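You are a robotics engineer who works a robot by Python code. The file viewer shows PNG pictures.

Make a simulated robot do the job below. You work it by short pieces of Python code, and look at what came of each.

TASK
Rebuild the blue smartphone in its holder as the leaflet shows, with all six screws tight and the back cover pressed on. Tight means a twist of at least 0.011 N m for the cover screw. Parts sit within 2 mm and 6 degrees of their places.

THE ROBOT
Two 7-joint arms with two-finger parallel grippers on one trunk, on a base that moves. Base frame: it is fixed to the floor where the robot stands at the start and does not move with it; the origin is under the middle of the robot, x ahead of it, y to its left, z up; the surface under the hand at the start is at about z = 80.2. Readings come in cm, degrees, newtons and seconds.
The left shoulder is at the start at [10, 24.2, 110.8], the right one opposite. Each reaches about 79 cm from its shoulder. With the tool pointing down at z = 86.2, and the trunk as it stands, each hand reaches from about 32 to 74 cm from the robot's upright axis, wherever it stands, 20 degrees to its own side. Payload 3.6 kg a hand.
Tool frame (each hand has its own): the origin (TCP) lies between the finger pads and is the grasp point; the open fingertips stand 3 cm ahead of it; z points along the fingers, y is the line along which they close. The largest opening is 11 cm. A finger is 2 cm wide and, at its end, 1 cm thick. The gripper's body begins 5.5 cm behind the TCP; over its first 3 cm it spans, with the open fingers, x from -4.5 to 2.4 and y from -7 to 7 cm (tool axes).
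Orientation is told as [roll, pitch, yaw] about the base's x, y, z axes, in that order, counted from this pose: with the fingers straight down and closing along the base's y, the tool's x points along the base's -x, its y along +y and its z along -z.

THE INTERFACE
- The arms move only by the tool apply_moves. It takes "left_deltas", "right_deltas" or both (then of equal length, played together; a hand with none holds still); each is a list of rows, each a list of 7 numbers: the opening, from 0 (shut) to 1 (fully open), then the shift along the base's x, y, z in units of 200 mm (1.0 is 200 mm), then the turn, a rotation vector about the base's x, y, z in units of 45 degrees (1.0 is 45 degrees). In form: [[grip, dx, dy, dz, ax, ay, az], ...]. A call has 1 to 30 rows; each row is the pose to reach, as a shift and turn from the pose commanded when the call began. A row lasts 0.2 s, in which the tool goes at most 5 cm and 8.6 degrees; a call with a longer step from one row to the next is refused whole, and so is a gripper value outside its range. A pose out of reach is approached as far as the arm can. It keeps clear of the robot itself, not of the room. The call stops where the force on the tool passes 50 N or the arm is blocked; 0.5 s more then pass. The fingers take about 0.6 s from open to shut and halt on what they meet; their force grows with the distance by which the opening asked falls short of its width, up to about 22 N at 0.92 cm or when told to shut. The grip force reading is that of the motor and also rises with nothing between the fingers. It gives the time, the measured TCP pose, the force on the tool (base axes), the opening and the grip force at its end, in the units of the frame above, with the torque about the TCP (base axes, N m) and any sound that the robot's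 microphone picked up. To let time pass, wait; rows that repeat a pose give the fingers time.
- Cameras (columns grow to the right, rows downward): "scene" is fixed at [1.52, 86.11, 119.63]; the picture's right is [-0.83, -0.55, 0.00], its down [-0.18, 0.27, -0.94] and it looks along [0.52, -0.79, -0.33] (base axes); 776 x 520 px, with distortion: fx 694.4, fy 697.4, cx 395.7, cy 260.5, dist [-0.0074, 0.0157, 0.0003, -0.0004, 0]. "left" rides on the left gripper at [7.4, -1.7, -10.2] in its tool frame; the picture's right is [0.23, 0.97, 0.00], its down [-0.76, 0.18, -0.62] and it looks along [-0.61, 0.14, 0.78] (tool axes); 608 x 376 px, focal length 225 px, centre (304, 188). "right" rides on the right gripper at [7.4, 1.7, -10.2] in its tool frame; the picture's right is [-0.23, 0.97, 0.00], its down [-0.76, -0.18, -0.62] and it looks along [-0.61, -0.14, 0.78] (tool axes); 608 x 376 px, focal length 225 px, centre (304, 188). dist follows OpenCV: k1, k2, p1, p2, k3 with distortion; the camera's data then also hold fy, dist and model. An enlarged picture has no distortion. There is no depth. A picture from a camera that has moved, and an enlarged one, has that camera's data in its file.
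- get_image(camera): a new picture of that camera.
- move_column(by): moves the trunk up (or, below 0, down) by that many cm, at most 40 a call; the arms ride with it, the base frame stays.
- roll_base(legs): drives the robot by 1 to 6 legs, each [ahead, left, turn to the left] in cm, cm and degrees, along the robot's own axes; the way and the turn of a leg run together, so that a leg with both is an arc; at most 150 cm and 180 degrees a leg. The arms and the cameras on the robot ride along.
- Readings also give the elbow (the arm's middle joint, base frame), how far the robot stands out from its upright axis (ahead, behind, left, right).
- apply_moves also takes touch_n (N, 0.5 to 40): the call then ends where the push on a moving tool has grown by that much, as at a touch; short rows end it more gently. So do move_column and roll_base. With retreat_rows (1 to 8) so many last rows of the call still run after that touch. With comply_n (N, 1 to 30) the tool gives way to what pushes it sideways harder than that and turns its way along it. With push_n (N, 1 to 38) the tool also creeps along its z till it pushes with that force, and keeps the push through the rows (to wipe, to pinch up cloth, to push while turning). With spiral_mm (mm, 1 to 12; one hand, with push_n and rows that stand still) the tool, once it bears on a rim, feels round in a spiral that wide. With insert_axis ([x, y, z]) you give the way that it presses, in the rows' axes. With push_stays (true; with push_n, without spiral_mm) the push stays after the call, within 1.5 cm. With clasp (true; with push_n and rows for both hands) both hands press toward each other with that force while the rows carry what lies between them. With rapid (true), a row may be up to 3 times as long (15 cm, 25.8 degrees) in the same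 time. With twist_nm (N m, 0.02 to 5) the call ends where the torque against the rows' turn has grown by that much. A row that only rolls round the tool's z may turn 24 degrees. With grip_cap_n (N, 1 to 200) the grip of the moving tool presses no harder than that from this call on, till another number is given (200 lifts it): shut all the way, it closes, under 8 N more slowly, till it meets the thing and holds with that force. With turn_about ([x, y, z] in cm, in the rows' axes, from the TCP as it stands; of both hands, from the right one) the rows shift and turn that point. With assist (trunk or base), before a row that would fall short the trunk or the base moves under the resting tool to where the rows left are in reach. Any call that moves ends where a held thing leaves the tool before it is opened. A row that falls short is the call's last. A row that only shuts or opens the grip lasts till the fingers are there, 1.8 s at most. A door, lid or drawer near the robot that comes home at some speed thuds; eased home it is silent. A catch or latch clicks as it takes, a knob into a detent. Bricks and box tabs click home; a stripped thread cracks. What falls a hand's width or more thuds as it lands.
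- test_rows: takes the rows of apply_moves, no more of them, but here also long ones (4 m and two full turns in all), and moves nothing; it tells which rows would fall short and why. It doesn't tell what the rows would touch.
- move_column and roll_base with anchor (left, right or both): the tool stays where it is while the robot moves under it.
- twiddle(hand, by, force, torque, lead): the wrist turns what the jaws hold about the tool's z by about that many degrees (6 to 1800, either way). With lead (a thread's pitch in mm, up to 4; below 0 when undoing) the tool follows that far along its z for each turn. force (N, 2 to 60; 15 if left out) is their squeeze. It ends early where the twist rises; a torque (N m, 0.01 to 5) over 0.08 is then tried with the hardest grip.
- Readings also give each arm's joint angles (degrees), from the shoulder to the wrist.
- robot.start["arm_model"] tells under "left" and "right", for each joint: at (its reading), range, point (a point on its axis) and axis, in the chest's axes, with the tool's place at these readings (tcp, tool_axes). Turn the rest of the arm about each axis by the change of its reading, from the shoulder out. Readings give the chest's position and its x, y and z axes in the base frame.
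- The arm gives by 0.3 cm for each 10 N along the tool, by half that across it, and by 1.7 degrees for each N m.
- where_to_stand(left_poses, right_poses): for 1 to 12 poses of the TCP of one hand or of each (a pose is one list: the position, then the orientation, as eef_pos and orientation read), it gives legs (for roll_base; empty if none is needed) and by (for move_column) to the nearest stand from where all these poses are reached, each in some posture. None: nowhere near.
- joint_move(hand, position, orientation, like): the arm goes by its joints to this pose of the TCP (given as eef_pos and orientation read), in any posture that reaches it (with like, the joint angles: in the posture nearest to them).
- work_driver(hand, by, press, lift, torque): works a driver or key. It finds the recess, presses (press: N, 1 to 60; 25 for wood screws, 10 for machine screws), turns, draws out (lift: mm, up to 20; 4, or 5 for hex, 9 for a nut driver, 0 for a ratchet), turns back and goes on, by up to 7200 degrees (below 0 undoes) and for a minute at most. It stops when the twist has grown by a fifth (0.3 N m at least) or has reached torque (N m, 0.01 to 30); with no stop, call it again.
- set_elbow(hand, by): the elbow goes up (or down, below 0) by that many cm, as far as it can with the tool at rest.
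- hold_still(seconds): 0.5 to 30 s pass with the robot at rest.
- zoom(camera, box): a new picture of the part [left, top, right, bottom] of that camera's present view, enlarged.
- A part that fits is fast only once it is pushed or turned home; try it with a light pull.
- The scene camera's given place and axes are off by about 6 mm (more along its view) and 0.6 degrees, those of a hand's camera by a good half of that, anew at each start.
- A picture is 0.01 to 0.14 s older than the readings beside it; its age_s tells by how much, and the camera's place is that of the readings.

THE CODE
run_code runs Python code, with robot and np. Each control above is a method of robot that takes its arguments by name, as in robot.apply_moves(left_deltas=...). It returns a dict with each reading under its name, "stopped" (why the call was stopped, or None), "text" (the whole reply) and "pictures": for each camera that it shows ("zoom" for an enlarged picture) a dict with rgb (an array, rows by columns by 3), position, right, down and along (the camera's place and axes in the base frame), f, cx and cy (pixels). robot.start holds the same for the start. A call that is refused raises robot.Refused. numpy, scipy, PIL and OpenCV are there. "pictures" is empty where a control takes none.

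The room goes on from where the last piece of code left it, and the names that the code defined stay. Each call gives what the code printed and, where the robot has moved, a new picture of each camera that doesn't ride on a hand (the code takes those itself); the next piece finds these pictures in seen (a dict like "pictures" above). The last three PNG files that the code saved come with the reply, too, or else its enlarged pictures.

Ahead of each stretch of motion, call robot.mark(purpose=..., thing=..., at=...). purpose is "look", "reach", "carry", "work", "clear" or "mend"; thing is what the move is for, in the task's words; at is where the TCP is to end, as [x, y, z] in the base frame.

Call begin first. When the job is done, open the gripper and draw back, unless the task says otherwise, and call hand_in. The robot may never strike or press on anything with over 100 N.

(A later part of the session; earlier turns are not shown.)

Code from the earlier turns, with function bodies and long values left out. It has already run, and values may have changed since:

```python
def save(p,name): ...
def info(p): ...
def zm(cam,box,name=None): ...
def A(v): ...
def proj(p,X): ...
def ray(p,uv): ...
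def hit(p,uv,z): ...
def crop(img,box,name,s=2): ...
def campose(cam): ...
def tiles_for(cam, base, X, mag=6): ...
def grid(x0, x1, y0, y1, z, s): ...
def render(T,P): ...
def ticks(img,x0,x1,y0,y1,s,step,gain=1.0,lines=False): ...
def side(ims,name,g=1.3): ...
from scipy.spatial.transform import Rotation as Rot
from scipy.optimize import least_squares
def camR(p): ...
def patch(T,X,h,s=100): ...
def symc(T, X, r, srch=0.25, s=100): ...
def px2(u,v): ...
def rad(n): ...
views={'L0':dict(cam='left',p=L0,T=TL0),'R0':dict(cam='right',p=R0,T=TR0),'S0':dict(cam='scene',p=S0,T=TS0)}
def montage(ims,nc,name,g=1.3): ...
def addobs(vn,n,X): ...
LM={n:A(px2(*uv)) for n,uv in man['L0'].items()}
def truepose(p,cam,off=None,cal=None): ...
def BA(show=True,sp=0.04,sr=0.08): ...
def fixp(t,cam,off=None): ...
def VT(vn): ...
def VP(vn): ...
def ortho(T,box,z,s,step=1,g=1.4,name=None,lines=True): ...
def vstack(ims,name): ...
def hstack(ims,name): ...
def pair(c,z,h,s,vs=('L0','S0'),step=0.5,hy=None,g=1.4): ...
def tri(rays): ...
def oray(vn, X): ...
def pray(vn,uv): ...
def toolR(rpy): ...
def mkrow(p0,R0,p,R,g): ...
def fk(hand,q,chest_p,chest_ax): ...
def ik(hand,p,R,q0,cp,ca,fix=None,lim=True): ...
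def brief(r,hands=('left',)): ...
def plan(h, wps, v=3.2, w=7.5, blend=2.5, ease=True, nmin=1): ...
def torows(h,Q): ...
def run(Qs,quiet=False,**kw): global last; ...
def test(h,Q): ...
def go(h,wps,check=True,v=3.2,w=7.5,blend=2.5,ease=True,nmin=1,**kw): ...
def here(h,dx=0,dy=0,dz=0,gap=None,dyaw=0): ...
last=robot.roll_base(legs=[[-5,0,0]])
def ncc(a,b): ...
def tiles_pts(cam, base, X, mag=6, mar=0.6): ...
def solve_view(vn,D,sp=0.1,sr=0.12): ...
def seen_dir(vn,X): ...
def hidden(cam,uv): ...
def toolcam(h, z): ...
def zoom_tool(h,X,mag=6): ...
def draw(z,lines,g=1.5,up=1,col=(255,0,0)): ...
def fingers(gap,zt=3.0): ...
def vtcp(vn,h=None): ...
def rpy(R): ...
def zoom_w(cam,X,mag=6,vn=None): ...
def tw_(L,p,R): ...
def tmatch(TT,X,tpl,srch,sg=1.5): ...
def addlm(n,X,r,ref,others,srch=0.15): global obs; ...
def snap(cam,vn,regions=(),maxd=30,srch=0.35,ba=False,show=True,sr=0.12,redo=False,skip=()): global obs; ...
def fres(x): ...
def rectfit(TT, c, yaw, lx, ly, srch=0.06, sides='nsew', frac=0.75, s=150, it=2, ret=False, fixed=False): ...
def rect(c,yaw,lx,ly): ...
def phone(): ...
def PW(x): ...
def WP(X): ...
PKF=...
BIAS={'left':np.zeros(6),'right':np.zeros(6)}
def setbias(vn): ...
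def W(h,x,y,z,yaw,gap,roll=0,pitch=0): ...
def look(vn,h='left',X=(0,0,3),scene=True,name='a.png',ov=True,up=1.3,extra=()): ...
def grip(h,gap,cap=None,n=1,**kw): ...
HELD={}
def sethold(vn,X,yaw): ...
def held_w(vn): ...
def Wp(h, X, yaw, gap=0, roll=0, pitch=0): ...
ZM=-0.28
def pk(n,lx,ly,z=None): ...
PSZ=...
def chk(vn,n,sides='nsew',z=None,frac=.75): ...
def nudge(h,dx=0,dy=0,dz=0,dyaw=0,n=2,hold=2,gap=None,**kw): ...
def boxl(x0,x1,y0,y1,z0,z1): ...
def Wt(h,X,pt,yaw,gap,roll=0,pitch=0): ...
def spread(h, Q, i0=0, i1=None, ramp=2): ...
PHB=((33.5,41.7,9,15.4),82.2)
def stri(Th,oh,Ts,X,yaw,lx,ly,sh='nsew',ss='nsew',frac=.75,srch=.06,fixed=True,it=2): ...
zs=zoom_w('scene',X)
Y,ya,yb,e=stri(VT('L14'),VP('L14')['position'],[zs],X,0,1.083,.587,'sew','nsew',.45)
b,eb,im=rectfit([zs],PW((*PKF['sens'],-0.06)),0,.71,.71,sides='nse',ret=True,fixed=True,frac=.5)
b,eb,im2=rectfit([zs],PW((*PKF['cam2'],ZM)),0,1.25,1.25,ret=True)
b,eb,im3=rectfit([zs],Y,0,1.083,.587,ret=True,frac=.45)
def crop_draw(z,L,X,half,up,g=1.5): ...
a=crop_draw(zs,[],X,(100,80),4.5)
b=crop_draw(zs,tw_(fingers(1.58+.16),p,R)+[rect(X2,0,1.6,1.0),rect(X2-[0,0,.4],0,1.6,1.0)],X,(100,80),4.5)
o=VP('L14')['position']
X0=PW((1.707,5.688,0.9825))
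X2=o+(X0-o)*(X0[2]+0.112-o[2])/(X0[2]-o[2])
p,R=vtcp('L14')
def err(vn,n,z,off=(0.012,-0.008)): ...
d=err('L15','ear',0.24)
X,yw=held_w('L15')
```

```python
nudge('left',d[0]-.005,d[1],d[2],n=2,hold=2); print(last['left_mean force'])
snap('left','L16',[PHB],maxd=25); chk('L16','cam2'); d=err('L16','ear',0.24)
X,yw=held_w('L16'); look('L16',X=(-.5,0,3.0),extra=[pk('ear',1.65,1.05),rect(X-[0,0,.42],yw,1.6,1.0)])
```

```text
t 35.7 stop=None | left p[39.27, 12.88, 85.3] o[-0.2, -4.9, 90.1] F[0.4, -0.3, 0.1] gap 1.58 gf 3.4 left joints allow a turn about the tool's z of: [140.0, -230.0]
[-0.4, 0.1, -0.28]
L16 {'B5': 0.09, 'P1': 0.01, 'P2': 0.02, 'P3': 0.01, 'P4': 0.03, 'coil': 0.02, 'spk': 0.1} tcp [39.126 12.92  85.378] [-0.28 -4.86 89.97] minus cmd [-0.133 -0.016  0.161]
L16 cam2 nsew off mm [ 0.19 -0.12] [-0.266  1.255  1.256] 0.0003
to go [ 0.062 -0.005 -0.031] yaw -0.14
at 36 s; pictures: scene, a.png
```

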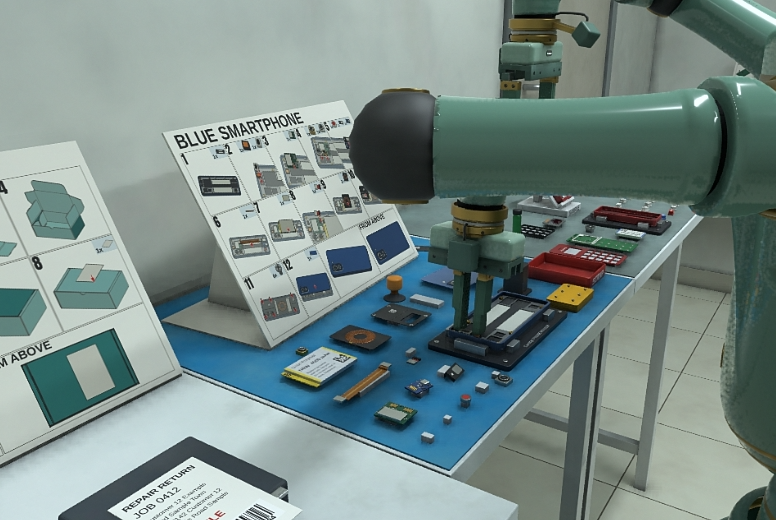

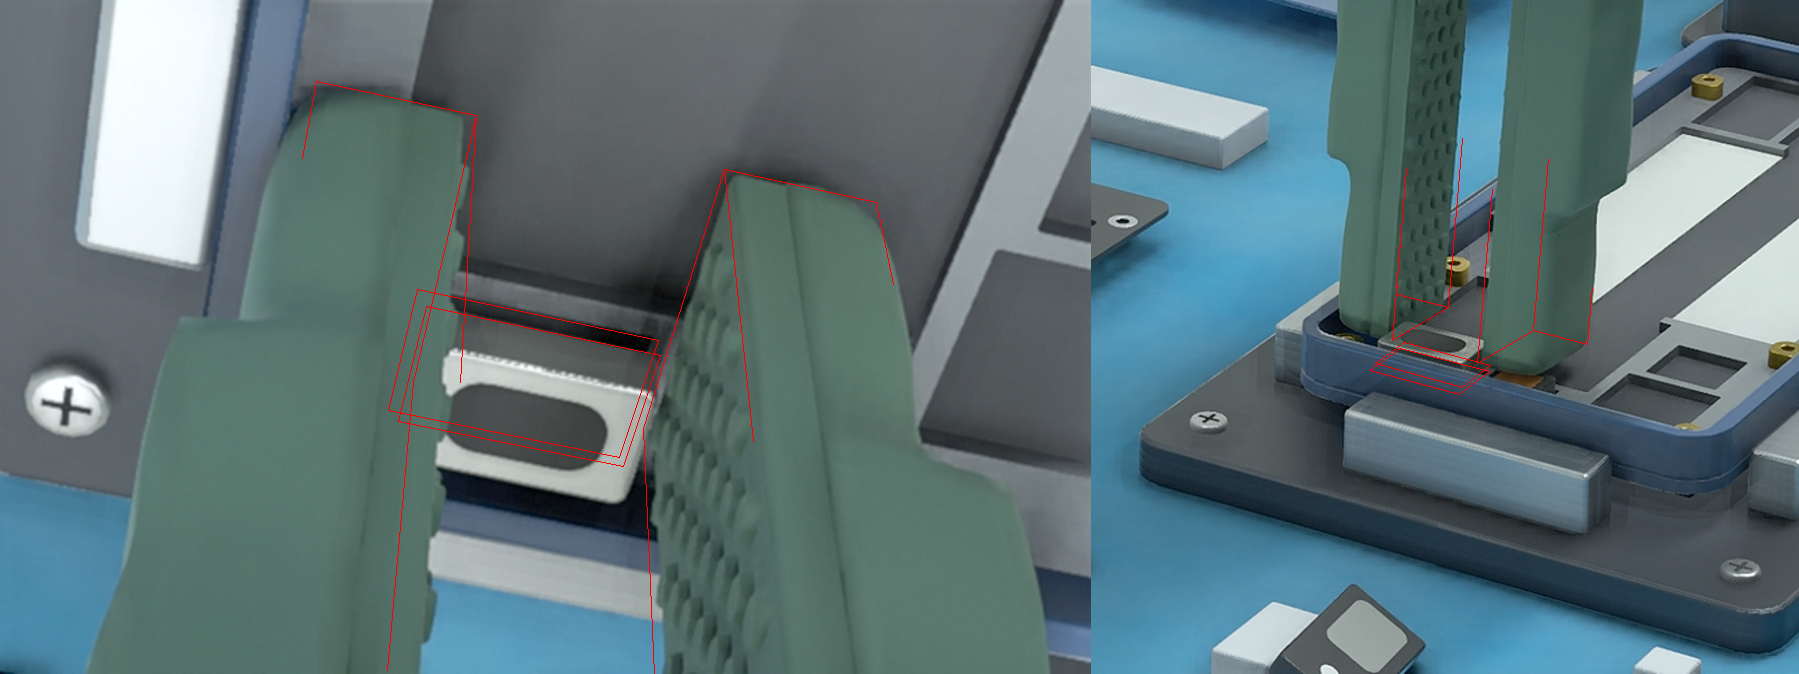

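```python
nudge('left',d[0]-.005,d[1],d[2],n=1,hold=2); print(last['left_mean force'])
snap('left','L17',[PHB],maxd=25); chk('L17','cam2'); d=err('L17','ear',0.24)
X,yw=held_w('L17'); look('L17',X=(-.5,0,3.0),extra=[pk('ear',1.65,1.05),rect(X-[0,0,.42],yw,1.6,1.0)])
```

```text
t 36.4 stop=None | left p[39.31, 12.87, 85.27] o[-0.2, -4.9, 90.1] F[1.1, -0.3, 0.9] gap 1.58 gf 3.7 left joints allow a turn about the tool's z of: [140.0, -230.0]
[-0.11, -0.16, 1.09]
L17 {'B5': 0.09, 'P1': 0.01, 'P2': 0.02, 'P3': 0.01, 'P4': 0.03, 'coil': 0.03, 'spk': 0.1} tcp [39.17  12.912 85.351] [-0.24 -4.86 89.96] minus cmd [-0.145 -0.019  0.165]
L17 cam2 nsew off mm [ 0.2  -0.12] [-0.28   1.255  1.257] 0.0004
to go [ 0.019  0.003 -0.004] yaw -0.12
at 36 s; pictures: scene, a.png
```

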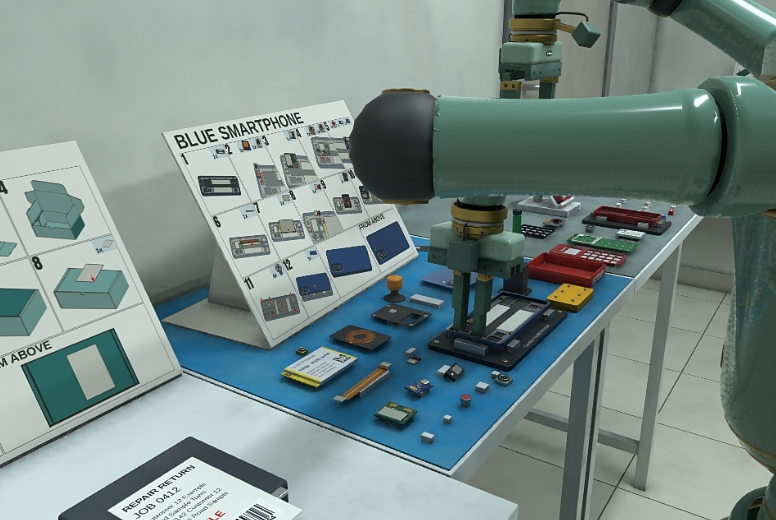

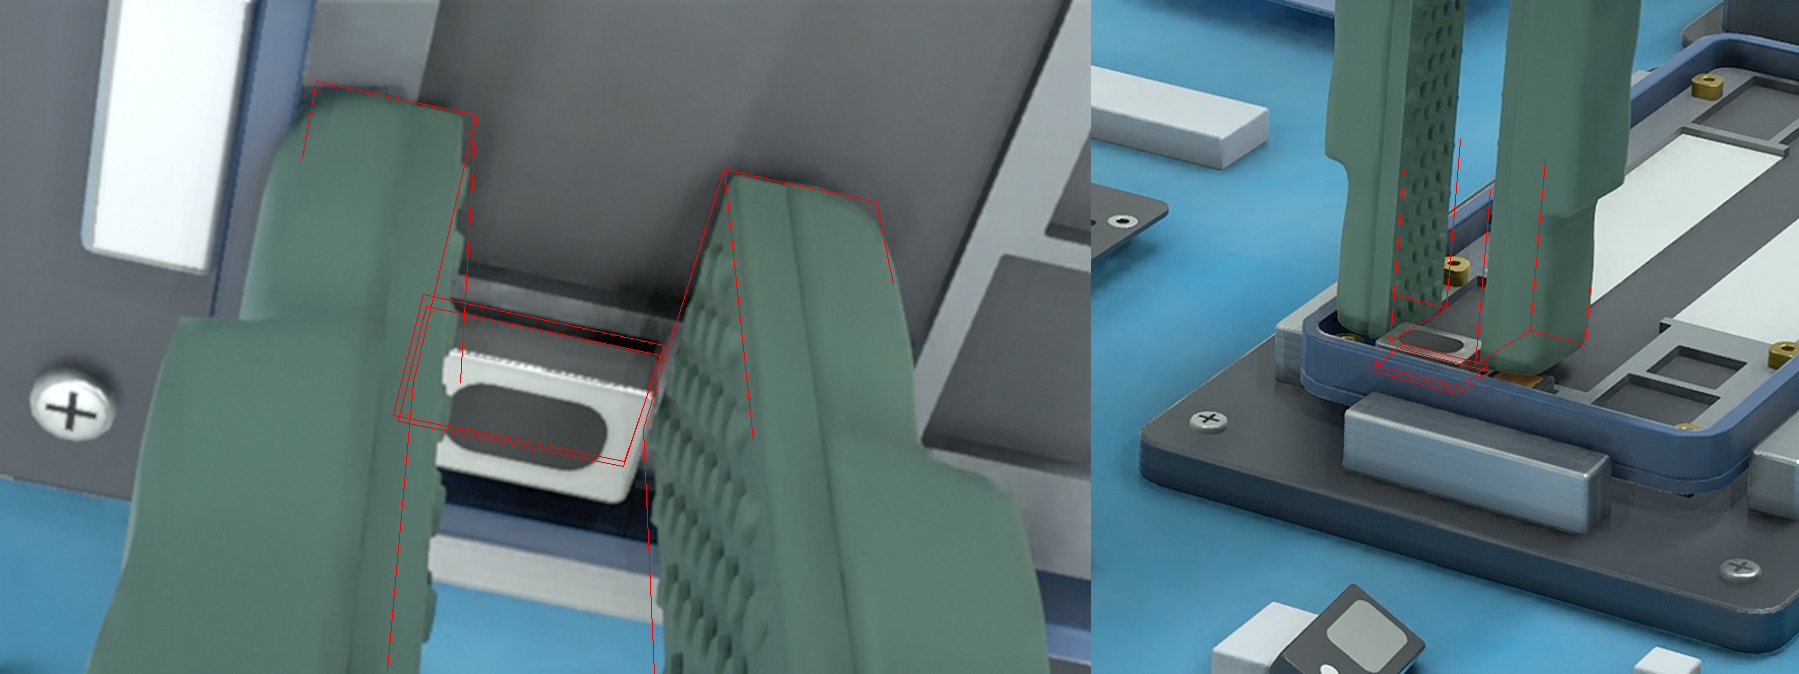

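```python
grip('left',1.9)
snap('left','L18',[PHB],maxd=25); chk('L18','cam2')
x,e=rectfit(VT('L18'),PW((*PKF['ear'],-0.04)),0,1.083,0.587,srch=.08,frac=.45,sides='sew'); print(WP((x[0],x[1],0))[:2],x[2:],e)
look('L18',X=(-.5,0,3.0),extra=[pk('ear',1.65,1.05),pk('ear',1.6,1.0,-0.04)])
```

```text
t 37.0 stop=None | left p[39.27, 12.87, 85.28] o[-0.2, -4.8, 90.1] F[-3.2, 0.0, 1.9] gap 1.8 gf 0.0 left joints allow a turn about the tool's z of: [140.0, -230.0]
L18 {'B5': 0.16, 'P1': 0.04, 'P2': 0.06, 'P3': 0.04, 'P4': 0.06, 'coil': 0.02, 'spk': 0.11} tcp [39.112 12.909 85.361] [-0.17 -4.85 89.92] minus cmd [-0.203 -0.021  0.174]
L18 cam2 nsew off mm [ 0.25 -0.07] [-0.361  1.254  1.256] 0.0003
[1.76343893 5.57987838] [-0.40744865  1.083       0.58584106] 0.0004045957609507822
at 37 s; pictures: scene, a.png
```

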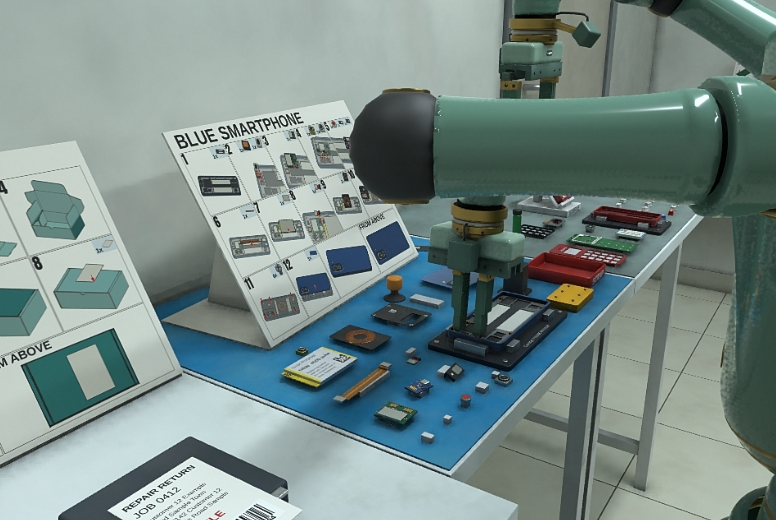

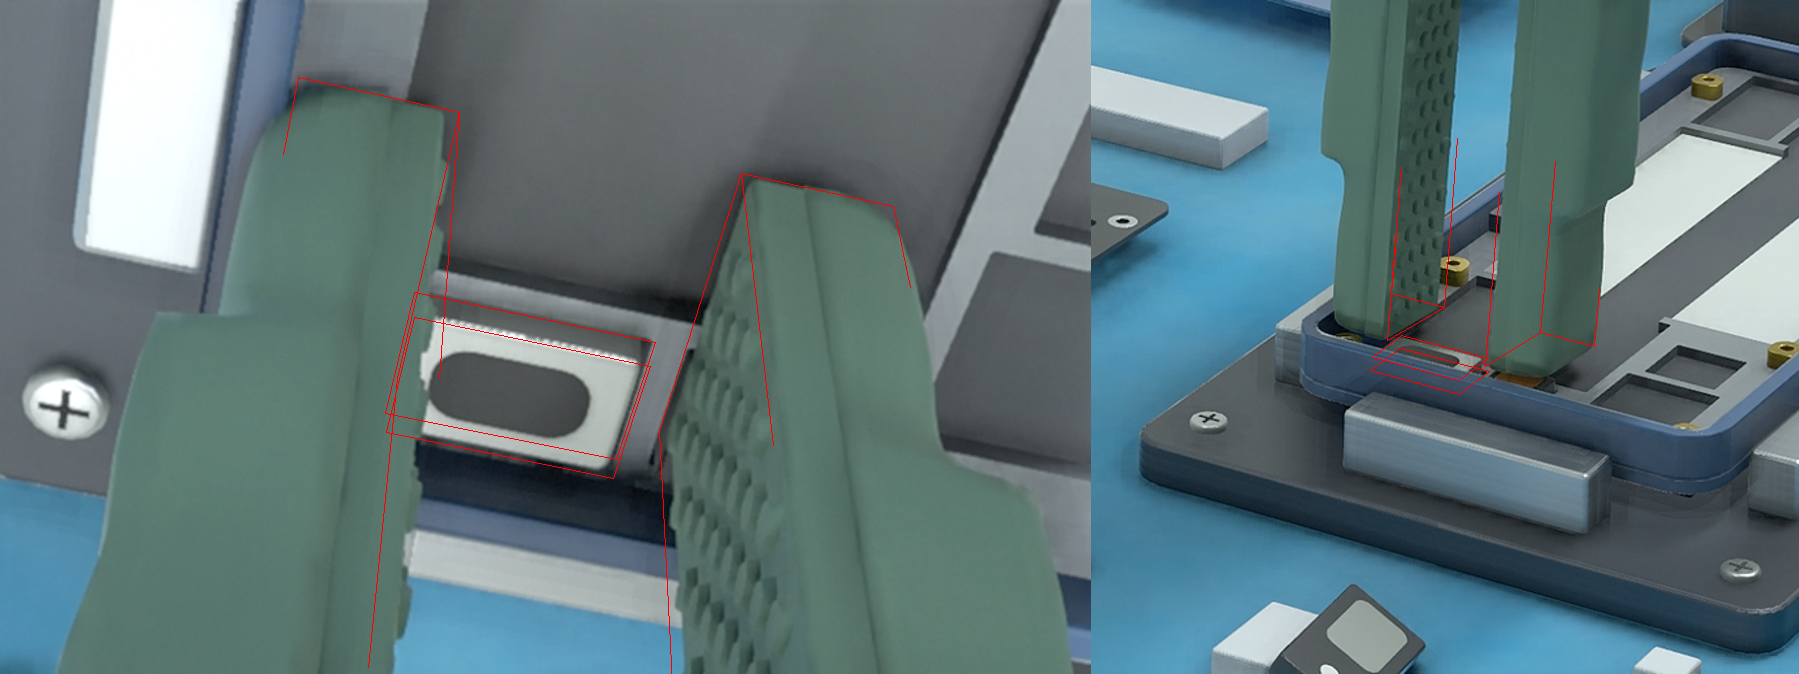

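```python
print(LM['mbA'],LM['mbB'])
zb=LM['mbA'][2]
X,ya,yb,e=stri(VT('L2'),VP('L2')['position'],VT('S0'),(37.45,33.75,zb+.22),1.8,2.8,1.5,srch=.08,fixed=False,it=3); print('shield',X,ya,yb,e)
SH=X
ims=[]
for vn in ('L2','L1','S0'):
    x,e,im=rectfit(VT(vn),SH,1.8,2.8,1.5,ret=True); print(vn,np.round(x,3),e); ims.append(im)
    x,e,im=rectfit(VT(vn),(37.42,33.05,zb),1.8,3.6,3.1,srch=.1,ret=True); print(vn,np.round(x,3),e); ims.append(im)
montage(ims,3,'a.png',1)
```

```text
[38.32261509 32.04604799 81.10041501] [36.46838849 31.99113489 81.09966874]
shield [37.36653254 33.71870057 81.31071001] 1.8896907944306558 2.1002914204187597 [0.0, 0.0]
L2 [37.367 33.719  1.89   2.771  1.491] 0.0009065562967002783
L2 [37.363 33.084  1.948  3.601  3.091] 0.0013346983638855558
L1 [37.357 33.731  1.933  2.803  1.508] 0.0005332356870706434
L1 [37.373 33.049  1.923  3.56   3.   ] 0.001456936694821831
S0 [37.367 33.719  2.101  2.795  1.501] 0.0012555408548086122
S0 [37.369 33.105  1.981  3.557  3.087] 0.0018609763234728183
at 37 s; pictures: a.png
```

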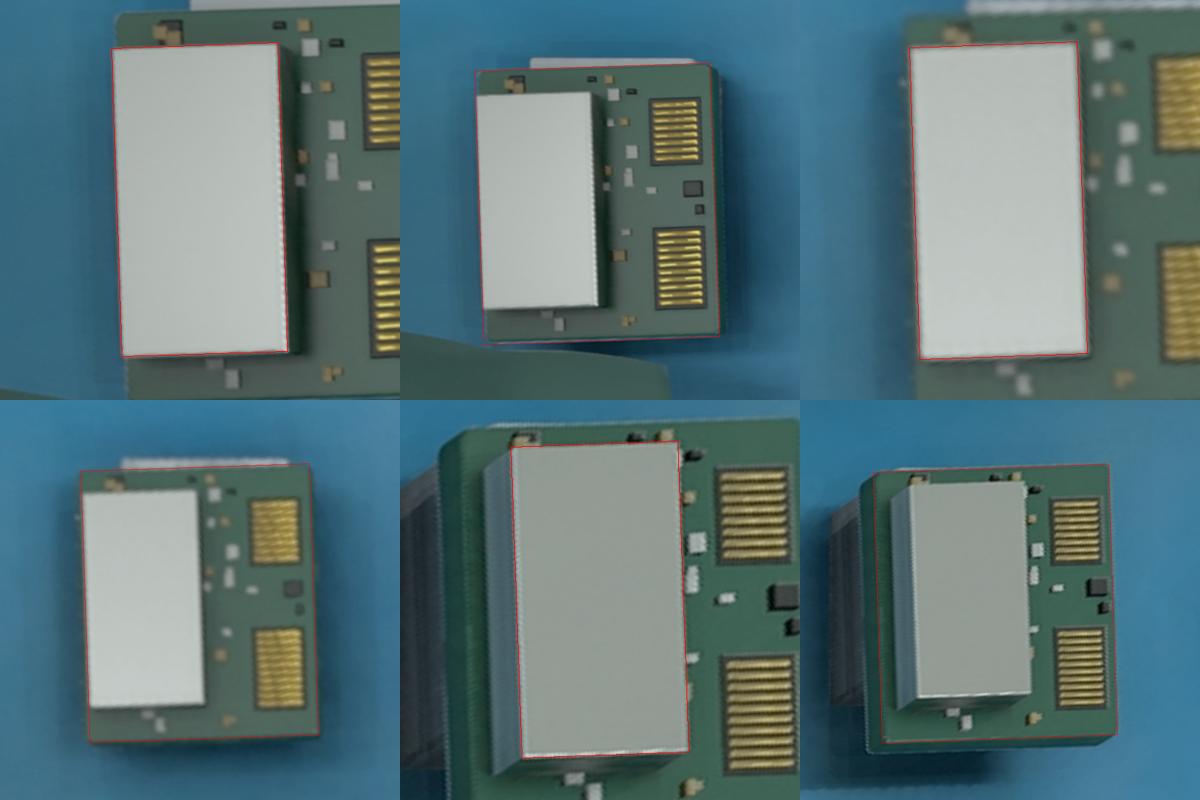

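```python
BIAS['left']=A([0.11,0.0,-0.06,-0.05,-0.06,0.12])
end=Wt('left',SH+[0,0,0.7],(-0.35,-0.02,2.88),91.94,3.5)
robot.mark(purpose='reach',thing='main board (step 3)',at=(end[:3]-[0,0,.7]).tolist())
go('left',[here('left',dx=-.15,dz=3.0),np.r_[end[:3]+[0,0,3],end[3:]],end],blend=2)
snap('left','L19',[((35,39.5,31,35),81.2)],maxd=25)
x,e=rectfit(VT('L19'),SH,1.9,2.8,1.5); print(x,e,SH)
look('L19',X=(-.3,0,3.3),extra=[rect(SH,1.94,2.8,1.5)])
z=zoom_w('scene',PW((0,5,0))); draw(z,[pk('sens',.71,.71,-0.04),pk('ear',1.6,1.0,-0.04)],up=1.5).save('c.png')
```

```text
t 39.8 stop=None | left p[37.47, 33.52, 84.89] o[-0.1, 0.1, 92.2] F[-0.2, -0.3, -1.0] gap 3.55 gf 0.0 left joints allow a turn about the tool's z of: [110.0, -240.0]
L19 {'batN': 0.03, 'cbA': 0.11, 'mbA': 0.02, 'mbB': 0.02, 'motor': 0.05, 'usb': 0.29} tcp [37.367 33.465 85.101] [-1.500e-01 -8.000e-02  9.204e+01] minus cmd [-0.101  0.097  0.27 ]
[37.35741363 33.73698576  1.92801461  2.79093944  1.49771137] 0.0015225733765689697 [37.36653254 33.71870057 81.31071001]
at 40 s; pictures: scene, a.png, c.png
```

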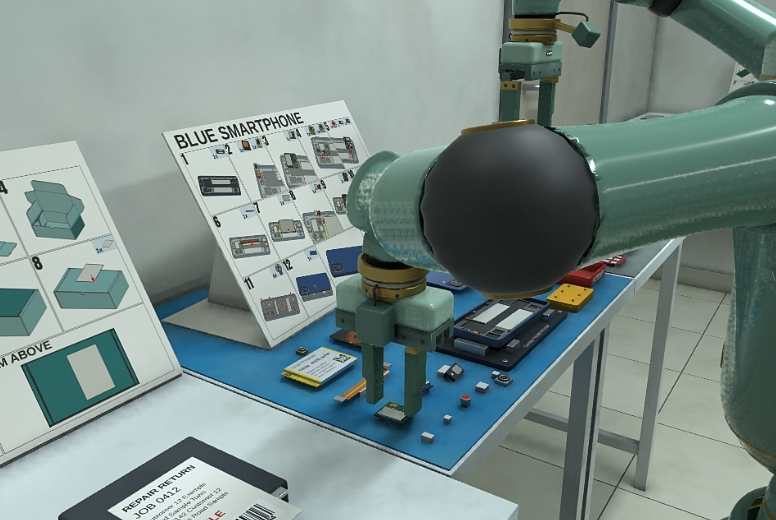

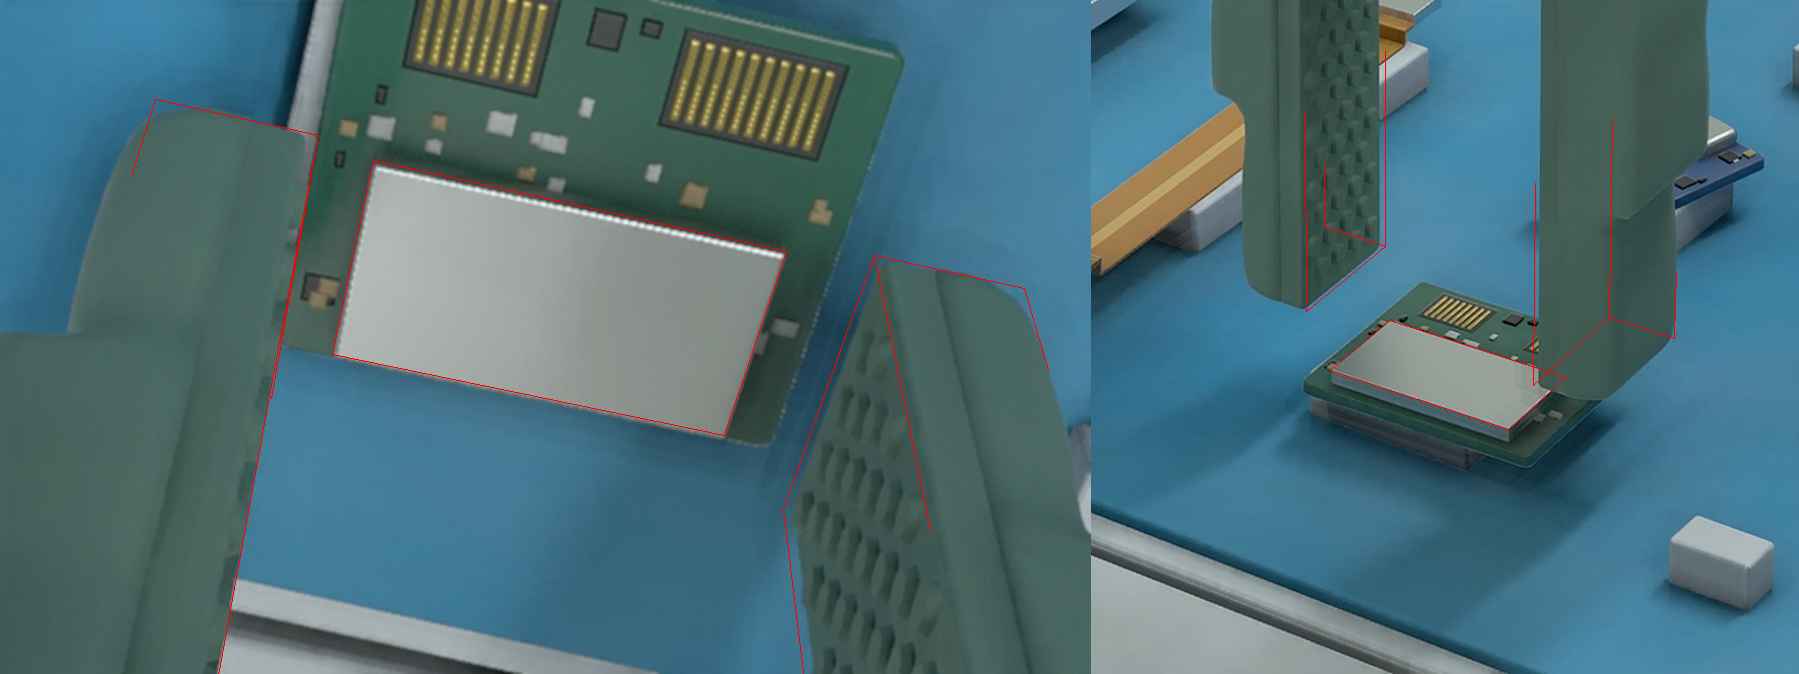

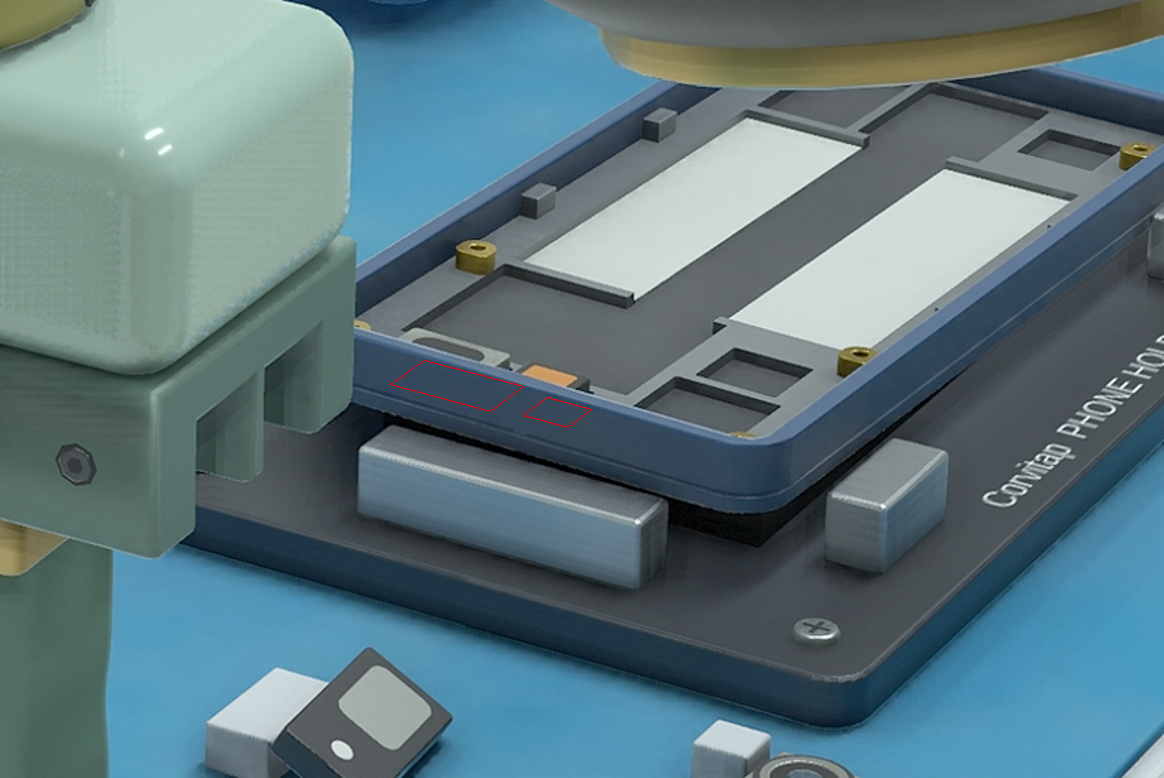

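```python
snap('scene','S1',[((31,44,-4,18),82.5)])
snap('right','R2',[((33,44,-4,18),82.5)],maxd=45,skip=['B1','B2','B3','B4','B5','B6'])
bx=(33,43,-2.5,16.5)
vstack([ortho(VT('R1'),(37,43,-2.5,16.5),82.4,75),ortho(VT('R2'),(37,43,-2.5,16.5),82.4,75)],'a.png')
ortho(VT('S1'),bx,82.4,75,name='b.png')
save(zm('scene',[420,270,590,380]),'c.png')
```

```text
R2 {'P1': 0.04, 'P2': 0.03, 'P3': 0.03, 'P4': 0.02, 'S2': 0.05, 'S3': 0.02, 'flash': 0.07, 'lens1': 0.04, 'lens2': 0.04} tcp [ 42.093  -8.145 106.724] [ 0.13 -0.08 -0.11] minus cmd [ 0.203  0.135 -0.236]
at 40 s; pictures: a.png, b.png, c.png
```

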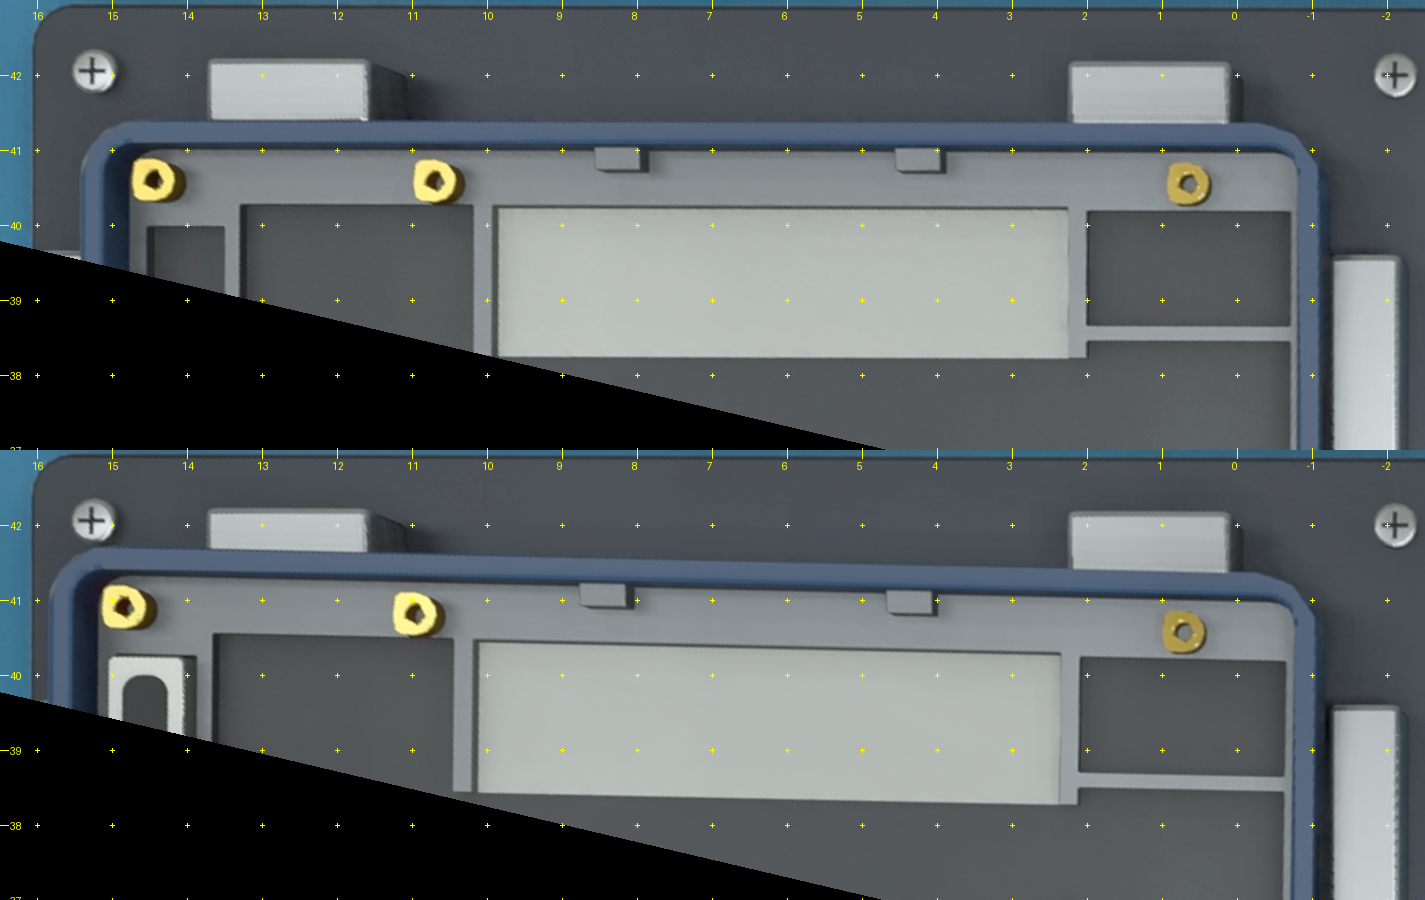

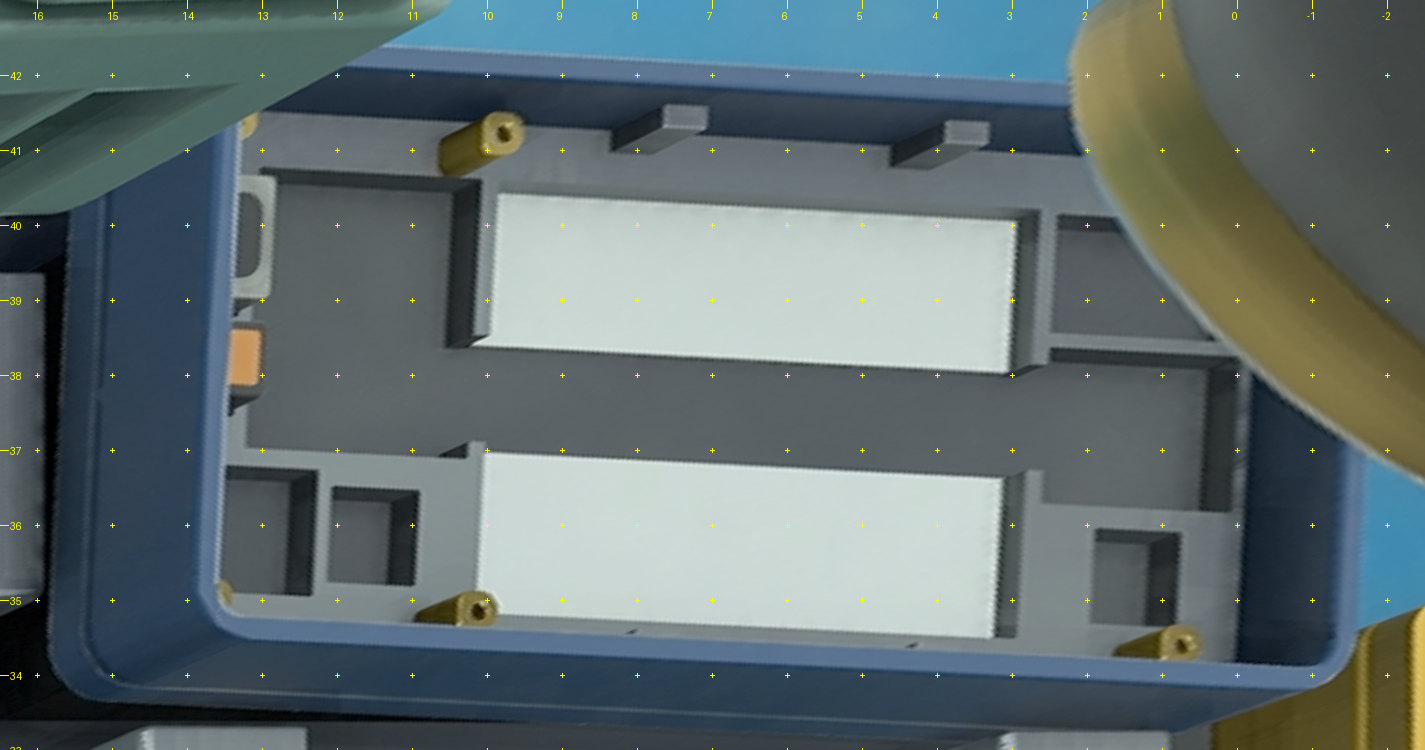

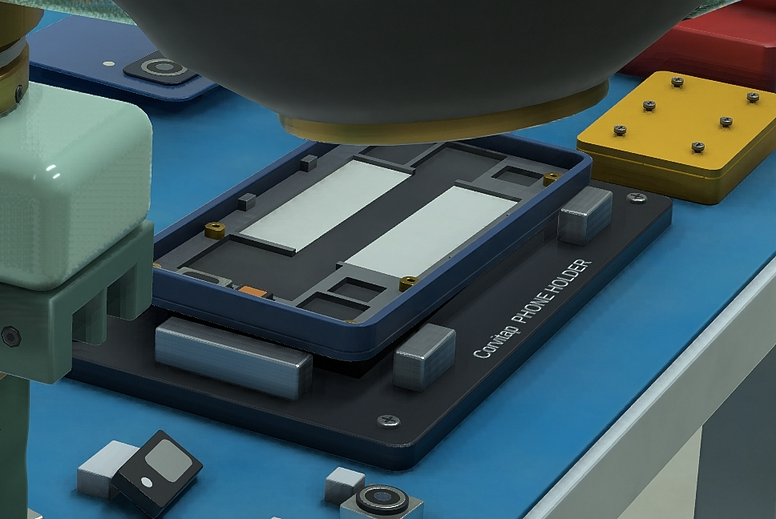

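```python
BPH={n:WP(LM[n]) for n in ['B%d'%i for i in range(1,7)]}; PH0=phone()
def phone_fit(ob):
    # ob: list of (origin,dir,point in phone frame)
    o0,R0_,_=PH0
    def res(x):
        R=Rot.from_rotvec(x[3:]).as_matrix()@R0_; r=[]
        for o,d,q in ob: r.append(np.cross(o0+x[:3]+R@q-o,d/np.linalg.norm(d)))
        return np.concatenate(r)
    s=least_squares(res,np.zeros(6)); return s.x,np.abs(s.fun).max()
ob=[]
def g(u,v,x1): return (x1-v/75,16.5-u/75,82.4)
for vn,l in (('R2',{'B1':g(124,157,43),'B2':g(414,164,43),'B3':g(1184,182,43)}),('S1',{'B2':g(504,133,43),'B5':g(479,610,43),'B6':g(1182,644,43)})):
    for n,X in l.items():
        Y,q=symc(VT(vn),X,.15,.06); o=VP(vn)['position']; ob.append((o,Y-o,BPH[n])); print(vn,n,np.round(Y-X,2),round(float(q),2))
x,e=phone_fit(ob); print(np.round(x[:3],3),np.round(np.degrees(x[3:]),2),e)
Rn=Rot.from_rotvec(x[3:]).as_matrix()@PH0[1]; on=PH0[0]+x[:3]
for q in ((0,1.7,.3),(3.86,1.7,.3),(-3.86,1.7,.3),(0,-9.7,.3),(3.86,5,-.8)): print(q,np.round(on+Rn@A(q),2),np.round(PW(q),2))
# holder blocks
for c in ((41.85,12.85,82.0),(33.1,12.85,82.0)):
    X,ya,yb,e=stri(VT('L1'),VP('L1')['position'],VT('S0'),c,0,.8,2.15,srch=.2,fixed=False,it=3); print(X,e,rectfit(VT('L1'),X,0,.8,2.15,srch=.1)[0])
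```

```text
R2 B1 [ 0. -0.  0.] 0.76
R2 B2 [ 0.   -0.01  0.  ] 0.69
R2 B3 [-0.  0.  0.] 0.31
S1 B2 [-0.02  0.01  0.  ] 0.87
S1 B5 [-0.03  0.01  0.  ] 0.8
S1 B6 [-0.04  0.01  0.  ] 0.8
[0.114 0.08  0.334] [ 1.89 -1.04 -0.84] 0.00468184334327848
(0, 1.7, 0.3) [37.62 10.38 83.1 ] [37.49 10.31 82.71]
(3.86, 1.7, 0.3) [41.48 10.3  83.16] [41.35 10.29 82.71]
(-3.86, 1.7, 0.3) [33.76 10.45 83.03] [33.63 10.32 82.71]
(0, -9.7, 0.3) [37.41 -1.01 82.72] [37.45 -1.09 82.71]
(3.86, 5, -0.8) [41.56 13.64 82.18] [41.36 13.59 81.61]
[41.83726237 12.83362617 82.00955893] [0.107, 0.107] [41.83745762 12.83067283 -0.20749579  0.97600662  2.17990149]
[33.12472319 12.90292322 82.09666009] [0.003, 0.003] [33.12478855 12.90221895  0.27361274  0.83919856  2.1163526 ]
at 40 s; pictures: none, as the robot has not moved
```

```python
BIAS['left']=A([0.11,0.0,-0.12,0.1,0.05,0.1]); BS=['B%d'%i for i in range(1,7)]
end=W('left',37.62,10.3,85.55,88.97,8.8)
robot.mark(purpose='mend',thing='phone frame in its holder',at=end[:3].tolist())
go('left',[here('left',dz=3.3,gap=4),np.r_[end[:3]+[0,0,2.8],end[3:]],end],blend=1.8)
snap('left','L20',[((32.5,42.5,8,16),82.5)],maxd=30,skip=BS)
p,R=vtcp('L20')
look('L20',X=(0,-4,3.0),name='a.png'); save(views['L20']['p'],'b.png')
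ortho(VT('L20'),(32.5,42.5,8,16.5),82.7,90,name='c.png')
```

```text
t 43.1 stop=None | left p[37.68, 10.24, 85.35] o[0.1, 0.0, 89.0] F[-0.2, 0.0, -0.3] gap 8.81 gf 0.1 left joints allow a turn about the tool's z of: [150.0, -230.0]
L20 {'P1': 0.03, 'P2': 0.04, 'P3': 0.04, 'P4': 0.02} tcp [37.558 10.35  85.415] [-1.000e-02 -5.000e-02  8.883e+01] minus cmd [-0.172  0.05  -0.015]
at 43 s; pictures: scene, a.png, b.png, c.png
```

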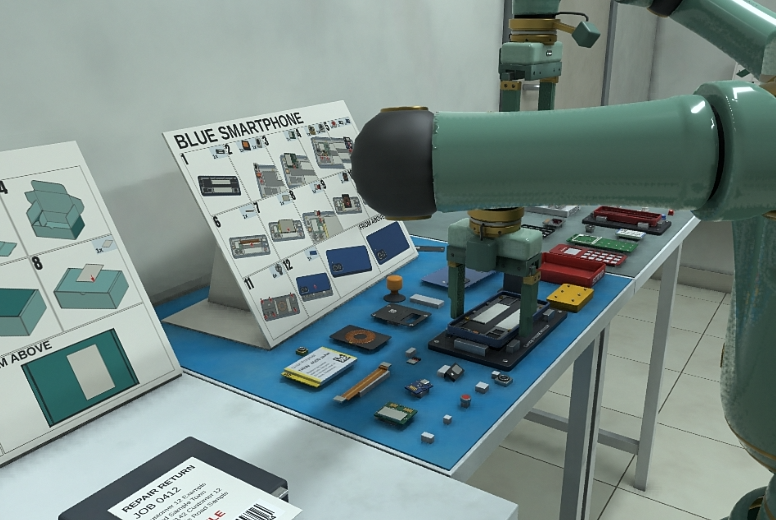

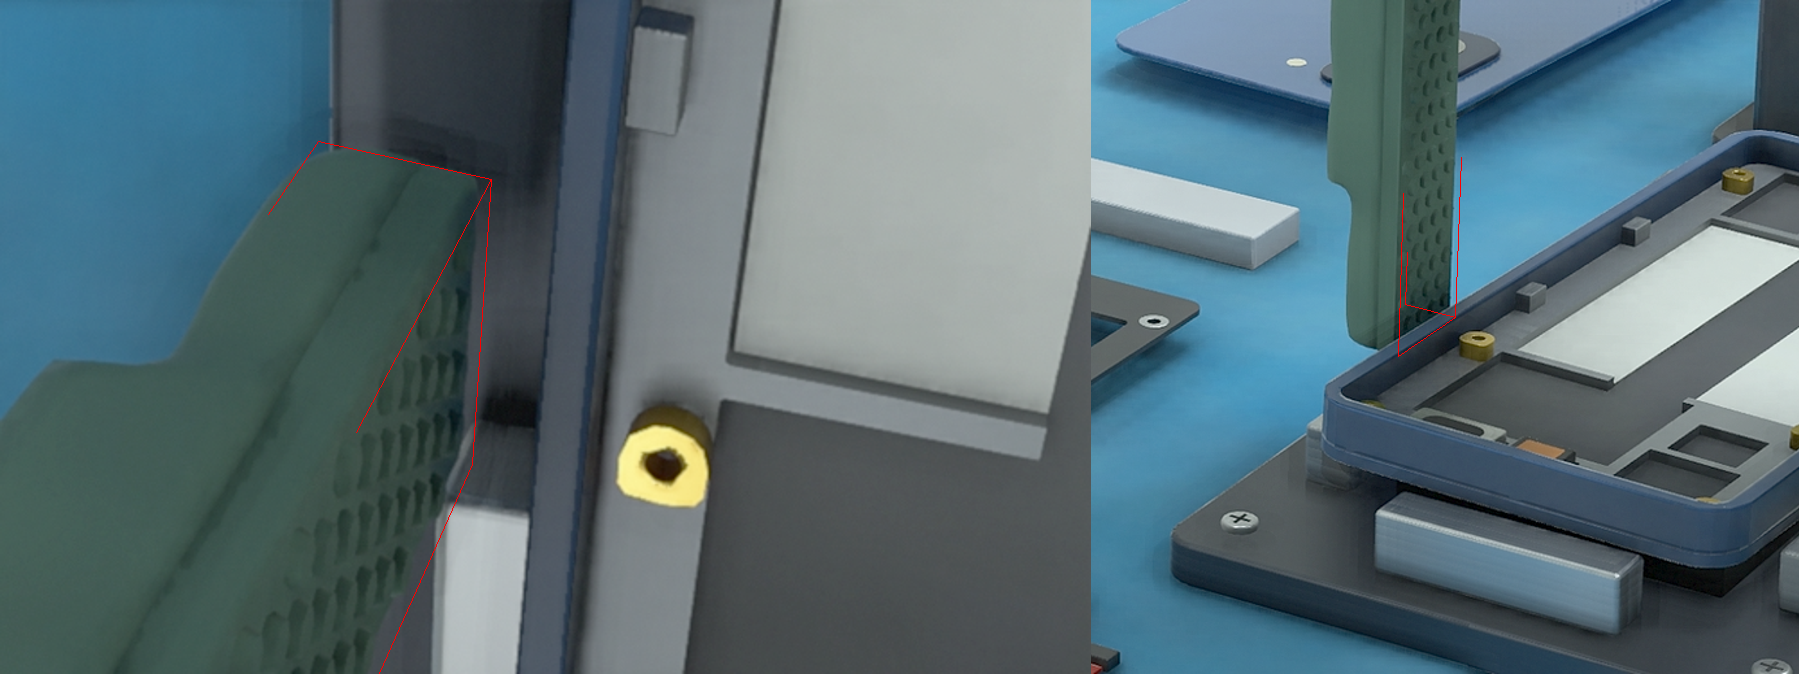

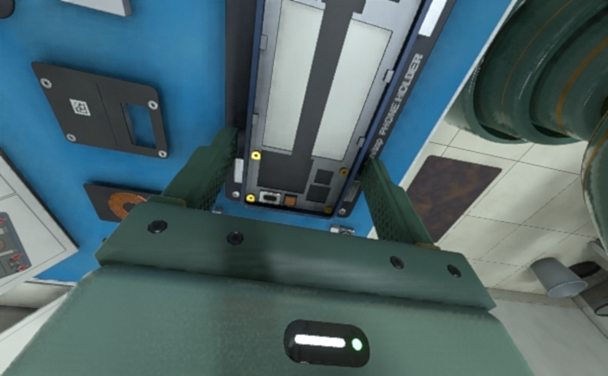

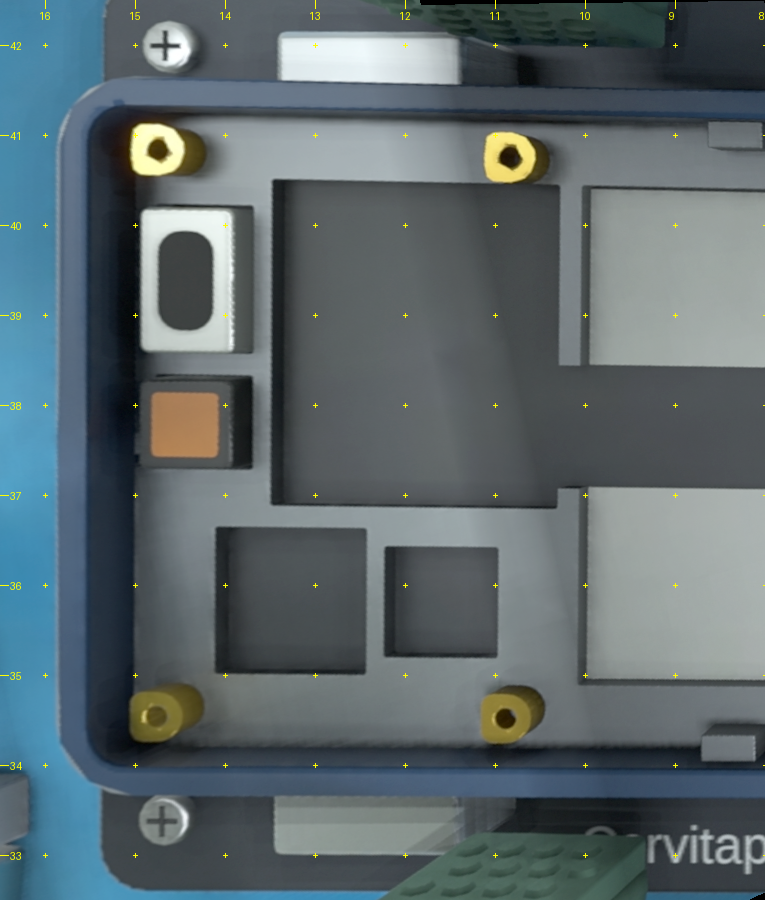

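```python
nudge('left',0.03,0,0,n=1,hold=0,gap=0,grip_cap_n=7)
def phone_now(vn,x0=None,names=('cam1','cam2','mb'),it=2):
    # the phone's pose from the pocket outlines in one view; returns offset from PH0
    o0,R0_,_=PH0; x=np.zeros(6) if x0 is None else A(x0).copy(); o=VP(vn)['position']; TT=VT(vn)
    for k in range(it):
        R=Rot.from_rotvec(x[3:]).as_matrix()@R0_; ob=[]
        for n in names:
            c=o0+x[:3]+R@A((*PKF[n],ZM)); y,e=rectfit(TT,c,np.degrees(np.arctan2(R[1,0],R[0,0])),*PSZ[n],srch=.12 if k==0 else .05)
            for X,q in zip(rect((y[0],y[1],c[2]),*y[2:])[:4],rect((*PKF[n],ZM),0,*PSZ[n])[:4]): ob.append((o,X-o,q))
        def res(x_):
            R=Rot.from_rotvec(x_[3:]).as_matrix()@R0_
            return np.concatenate([np.cross(o0+x_[:3]+R@q-o,d/np.linalg.norm(d))/.005 for o,d,q in ob]+[(x_[3:5]-x[3:5])/np.radians(.5)])
        x=least_squares(res,x).x
    return x
snap('left','L21',[((32.5,42.5,8,16),82.5)],maxd=30,skip=BS)
xp=phone_now('L21',x); print(np.round(xp[:3],3),np.round(np.degrees(xp[3:]),2))
def shiftat(xp,q): return PH0[0]+xp[:3]+Rot.from_rotvec(xp[3:]).as_matrix()@PH0[1]@A(q)-(PH0[0]+PH0[1]@A(q))
print(shiftat(xp,(0,1.7,0)),shiftat(xp,(0,5.3,-.7)))
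look('L21',X=(0,-4,3.0),name='a.png')
```

```text
t 44.3 stop=None | left p[37.7, 10.19, 85.37] o[0.1, 0.0, 89.0] F[-0.1, -1.5, 1.4] gap 7.69 gf 6.2 left joints allow a turn about the tool's z of: [150.0, -230.0]
L21 {'P1': 0.04, 'P2': 0.05, 'P3': 0.05, 'P4': 0.04} tcp [37.599 10.316 85.456] [ 2.000e-02 -4.000e-02  8.887e+01] minus cmd [-0.161  0.016  0.026]
[0.117 0.056 0.305] [ 1.88 -0.6  -0.78]
[0.14000348 0.0549281  0.36052527] [0.19595241 0.07539186 0.47949821]
at 44 s; pictures: scene, a.png
```

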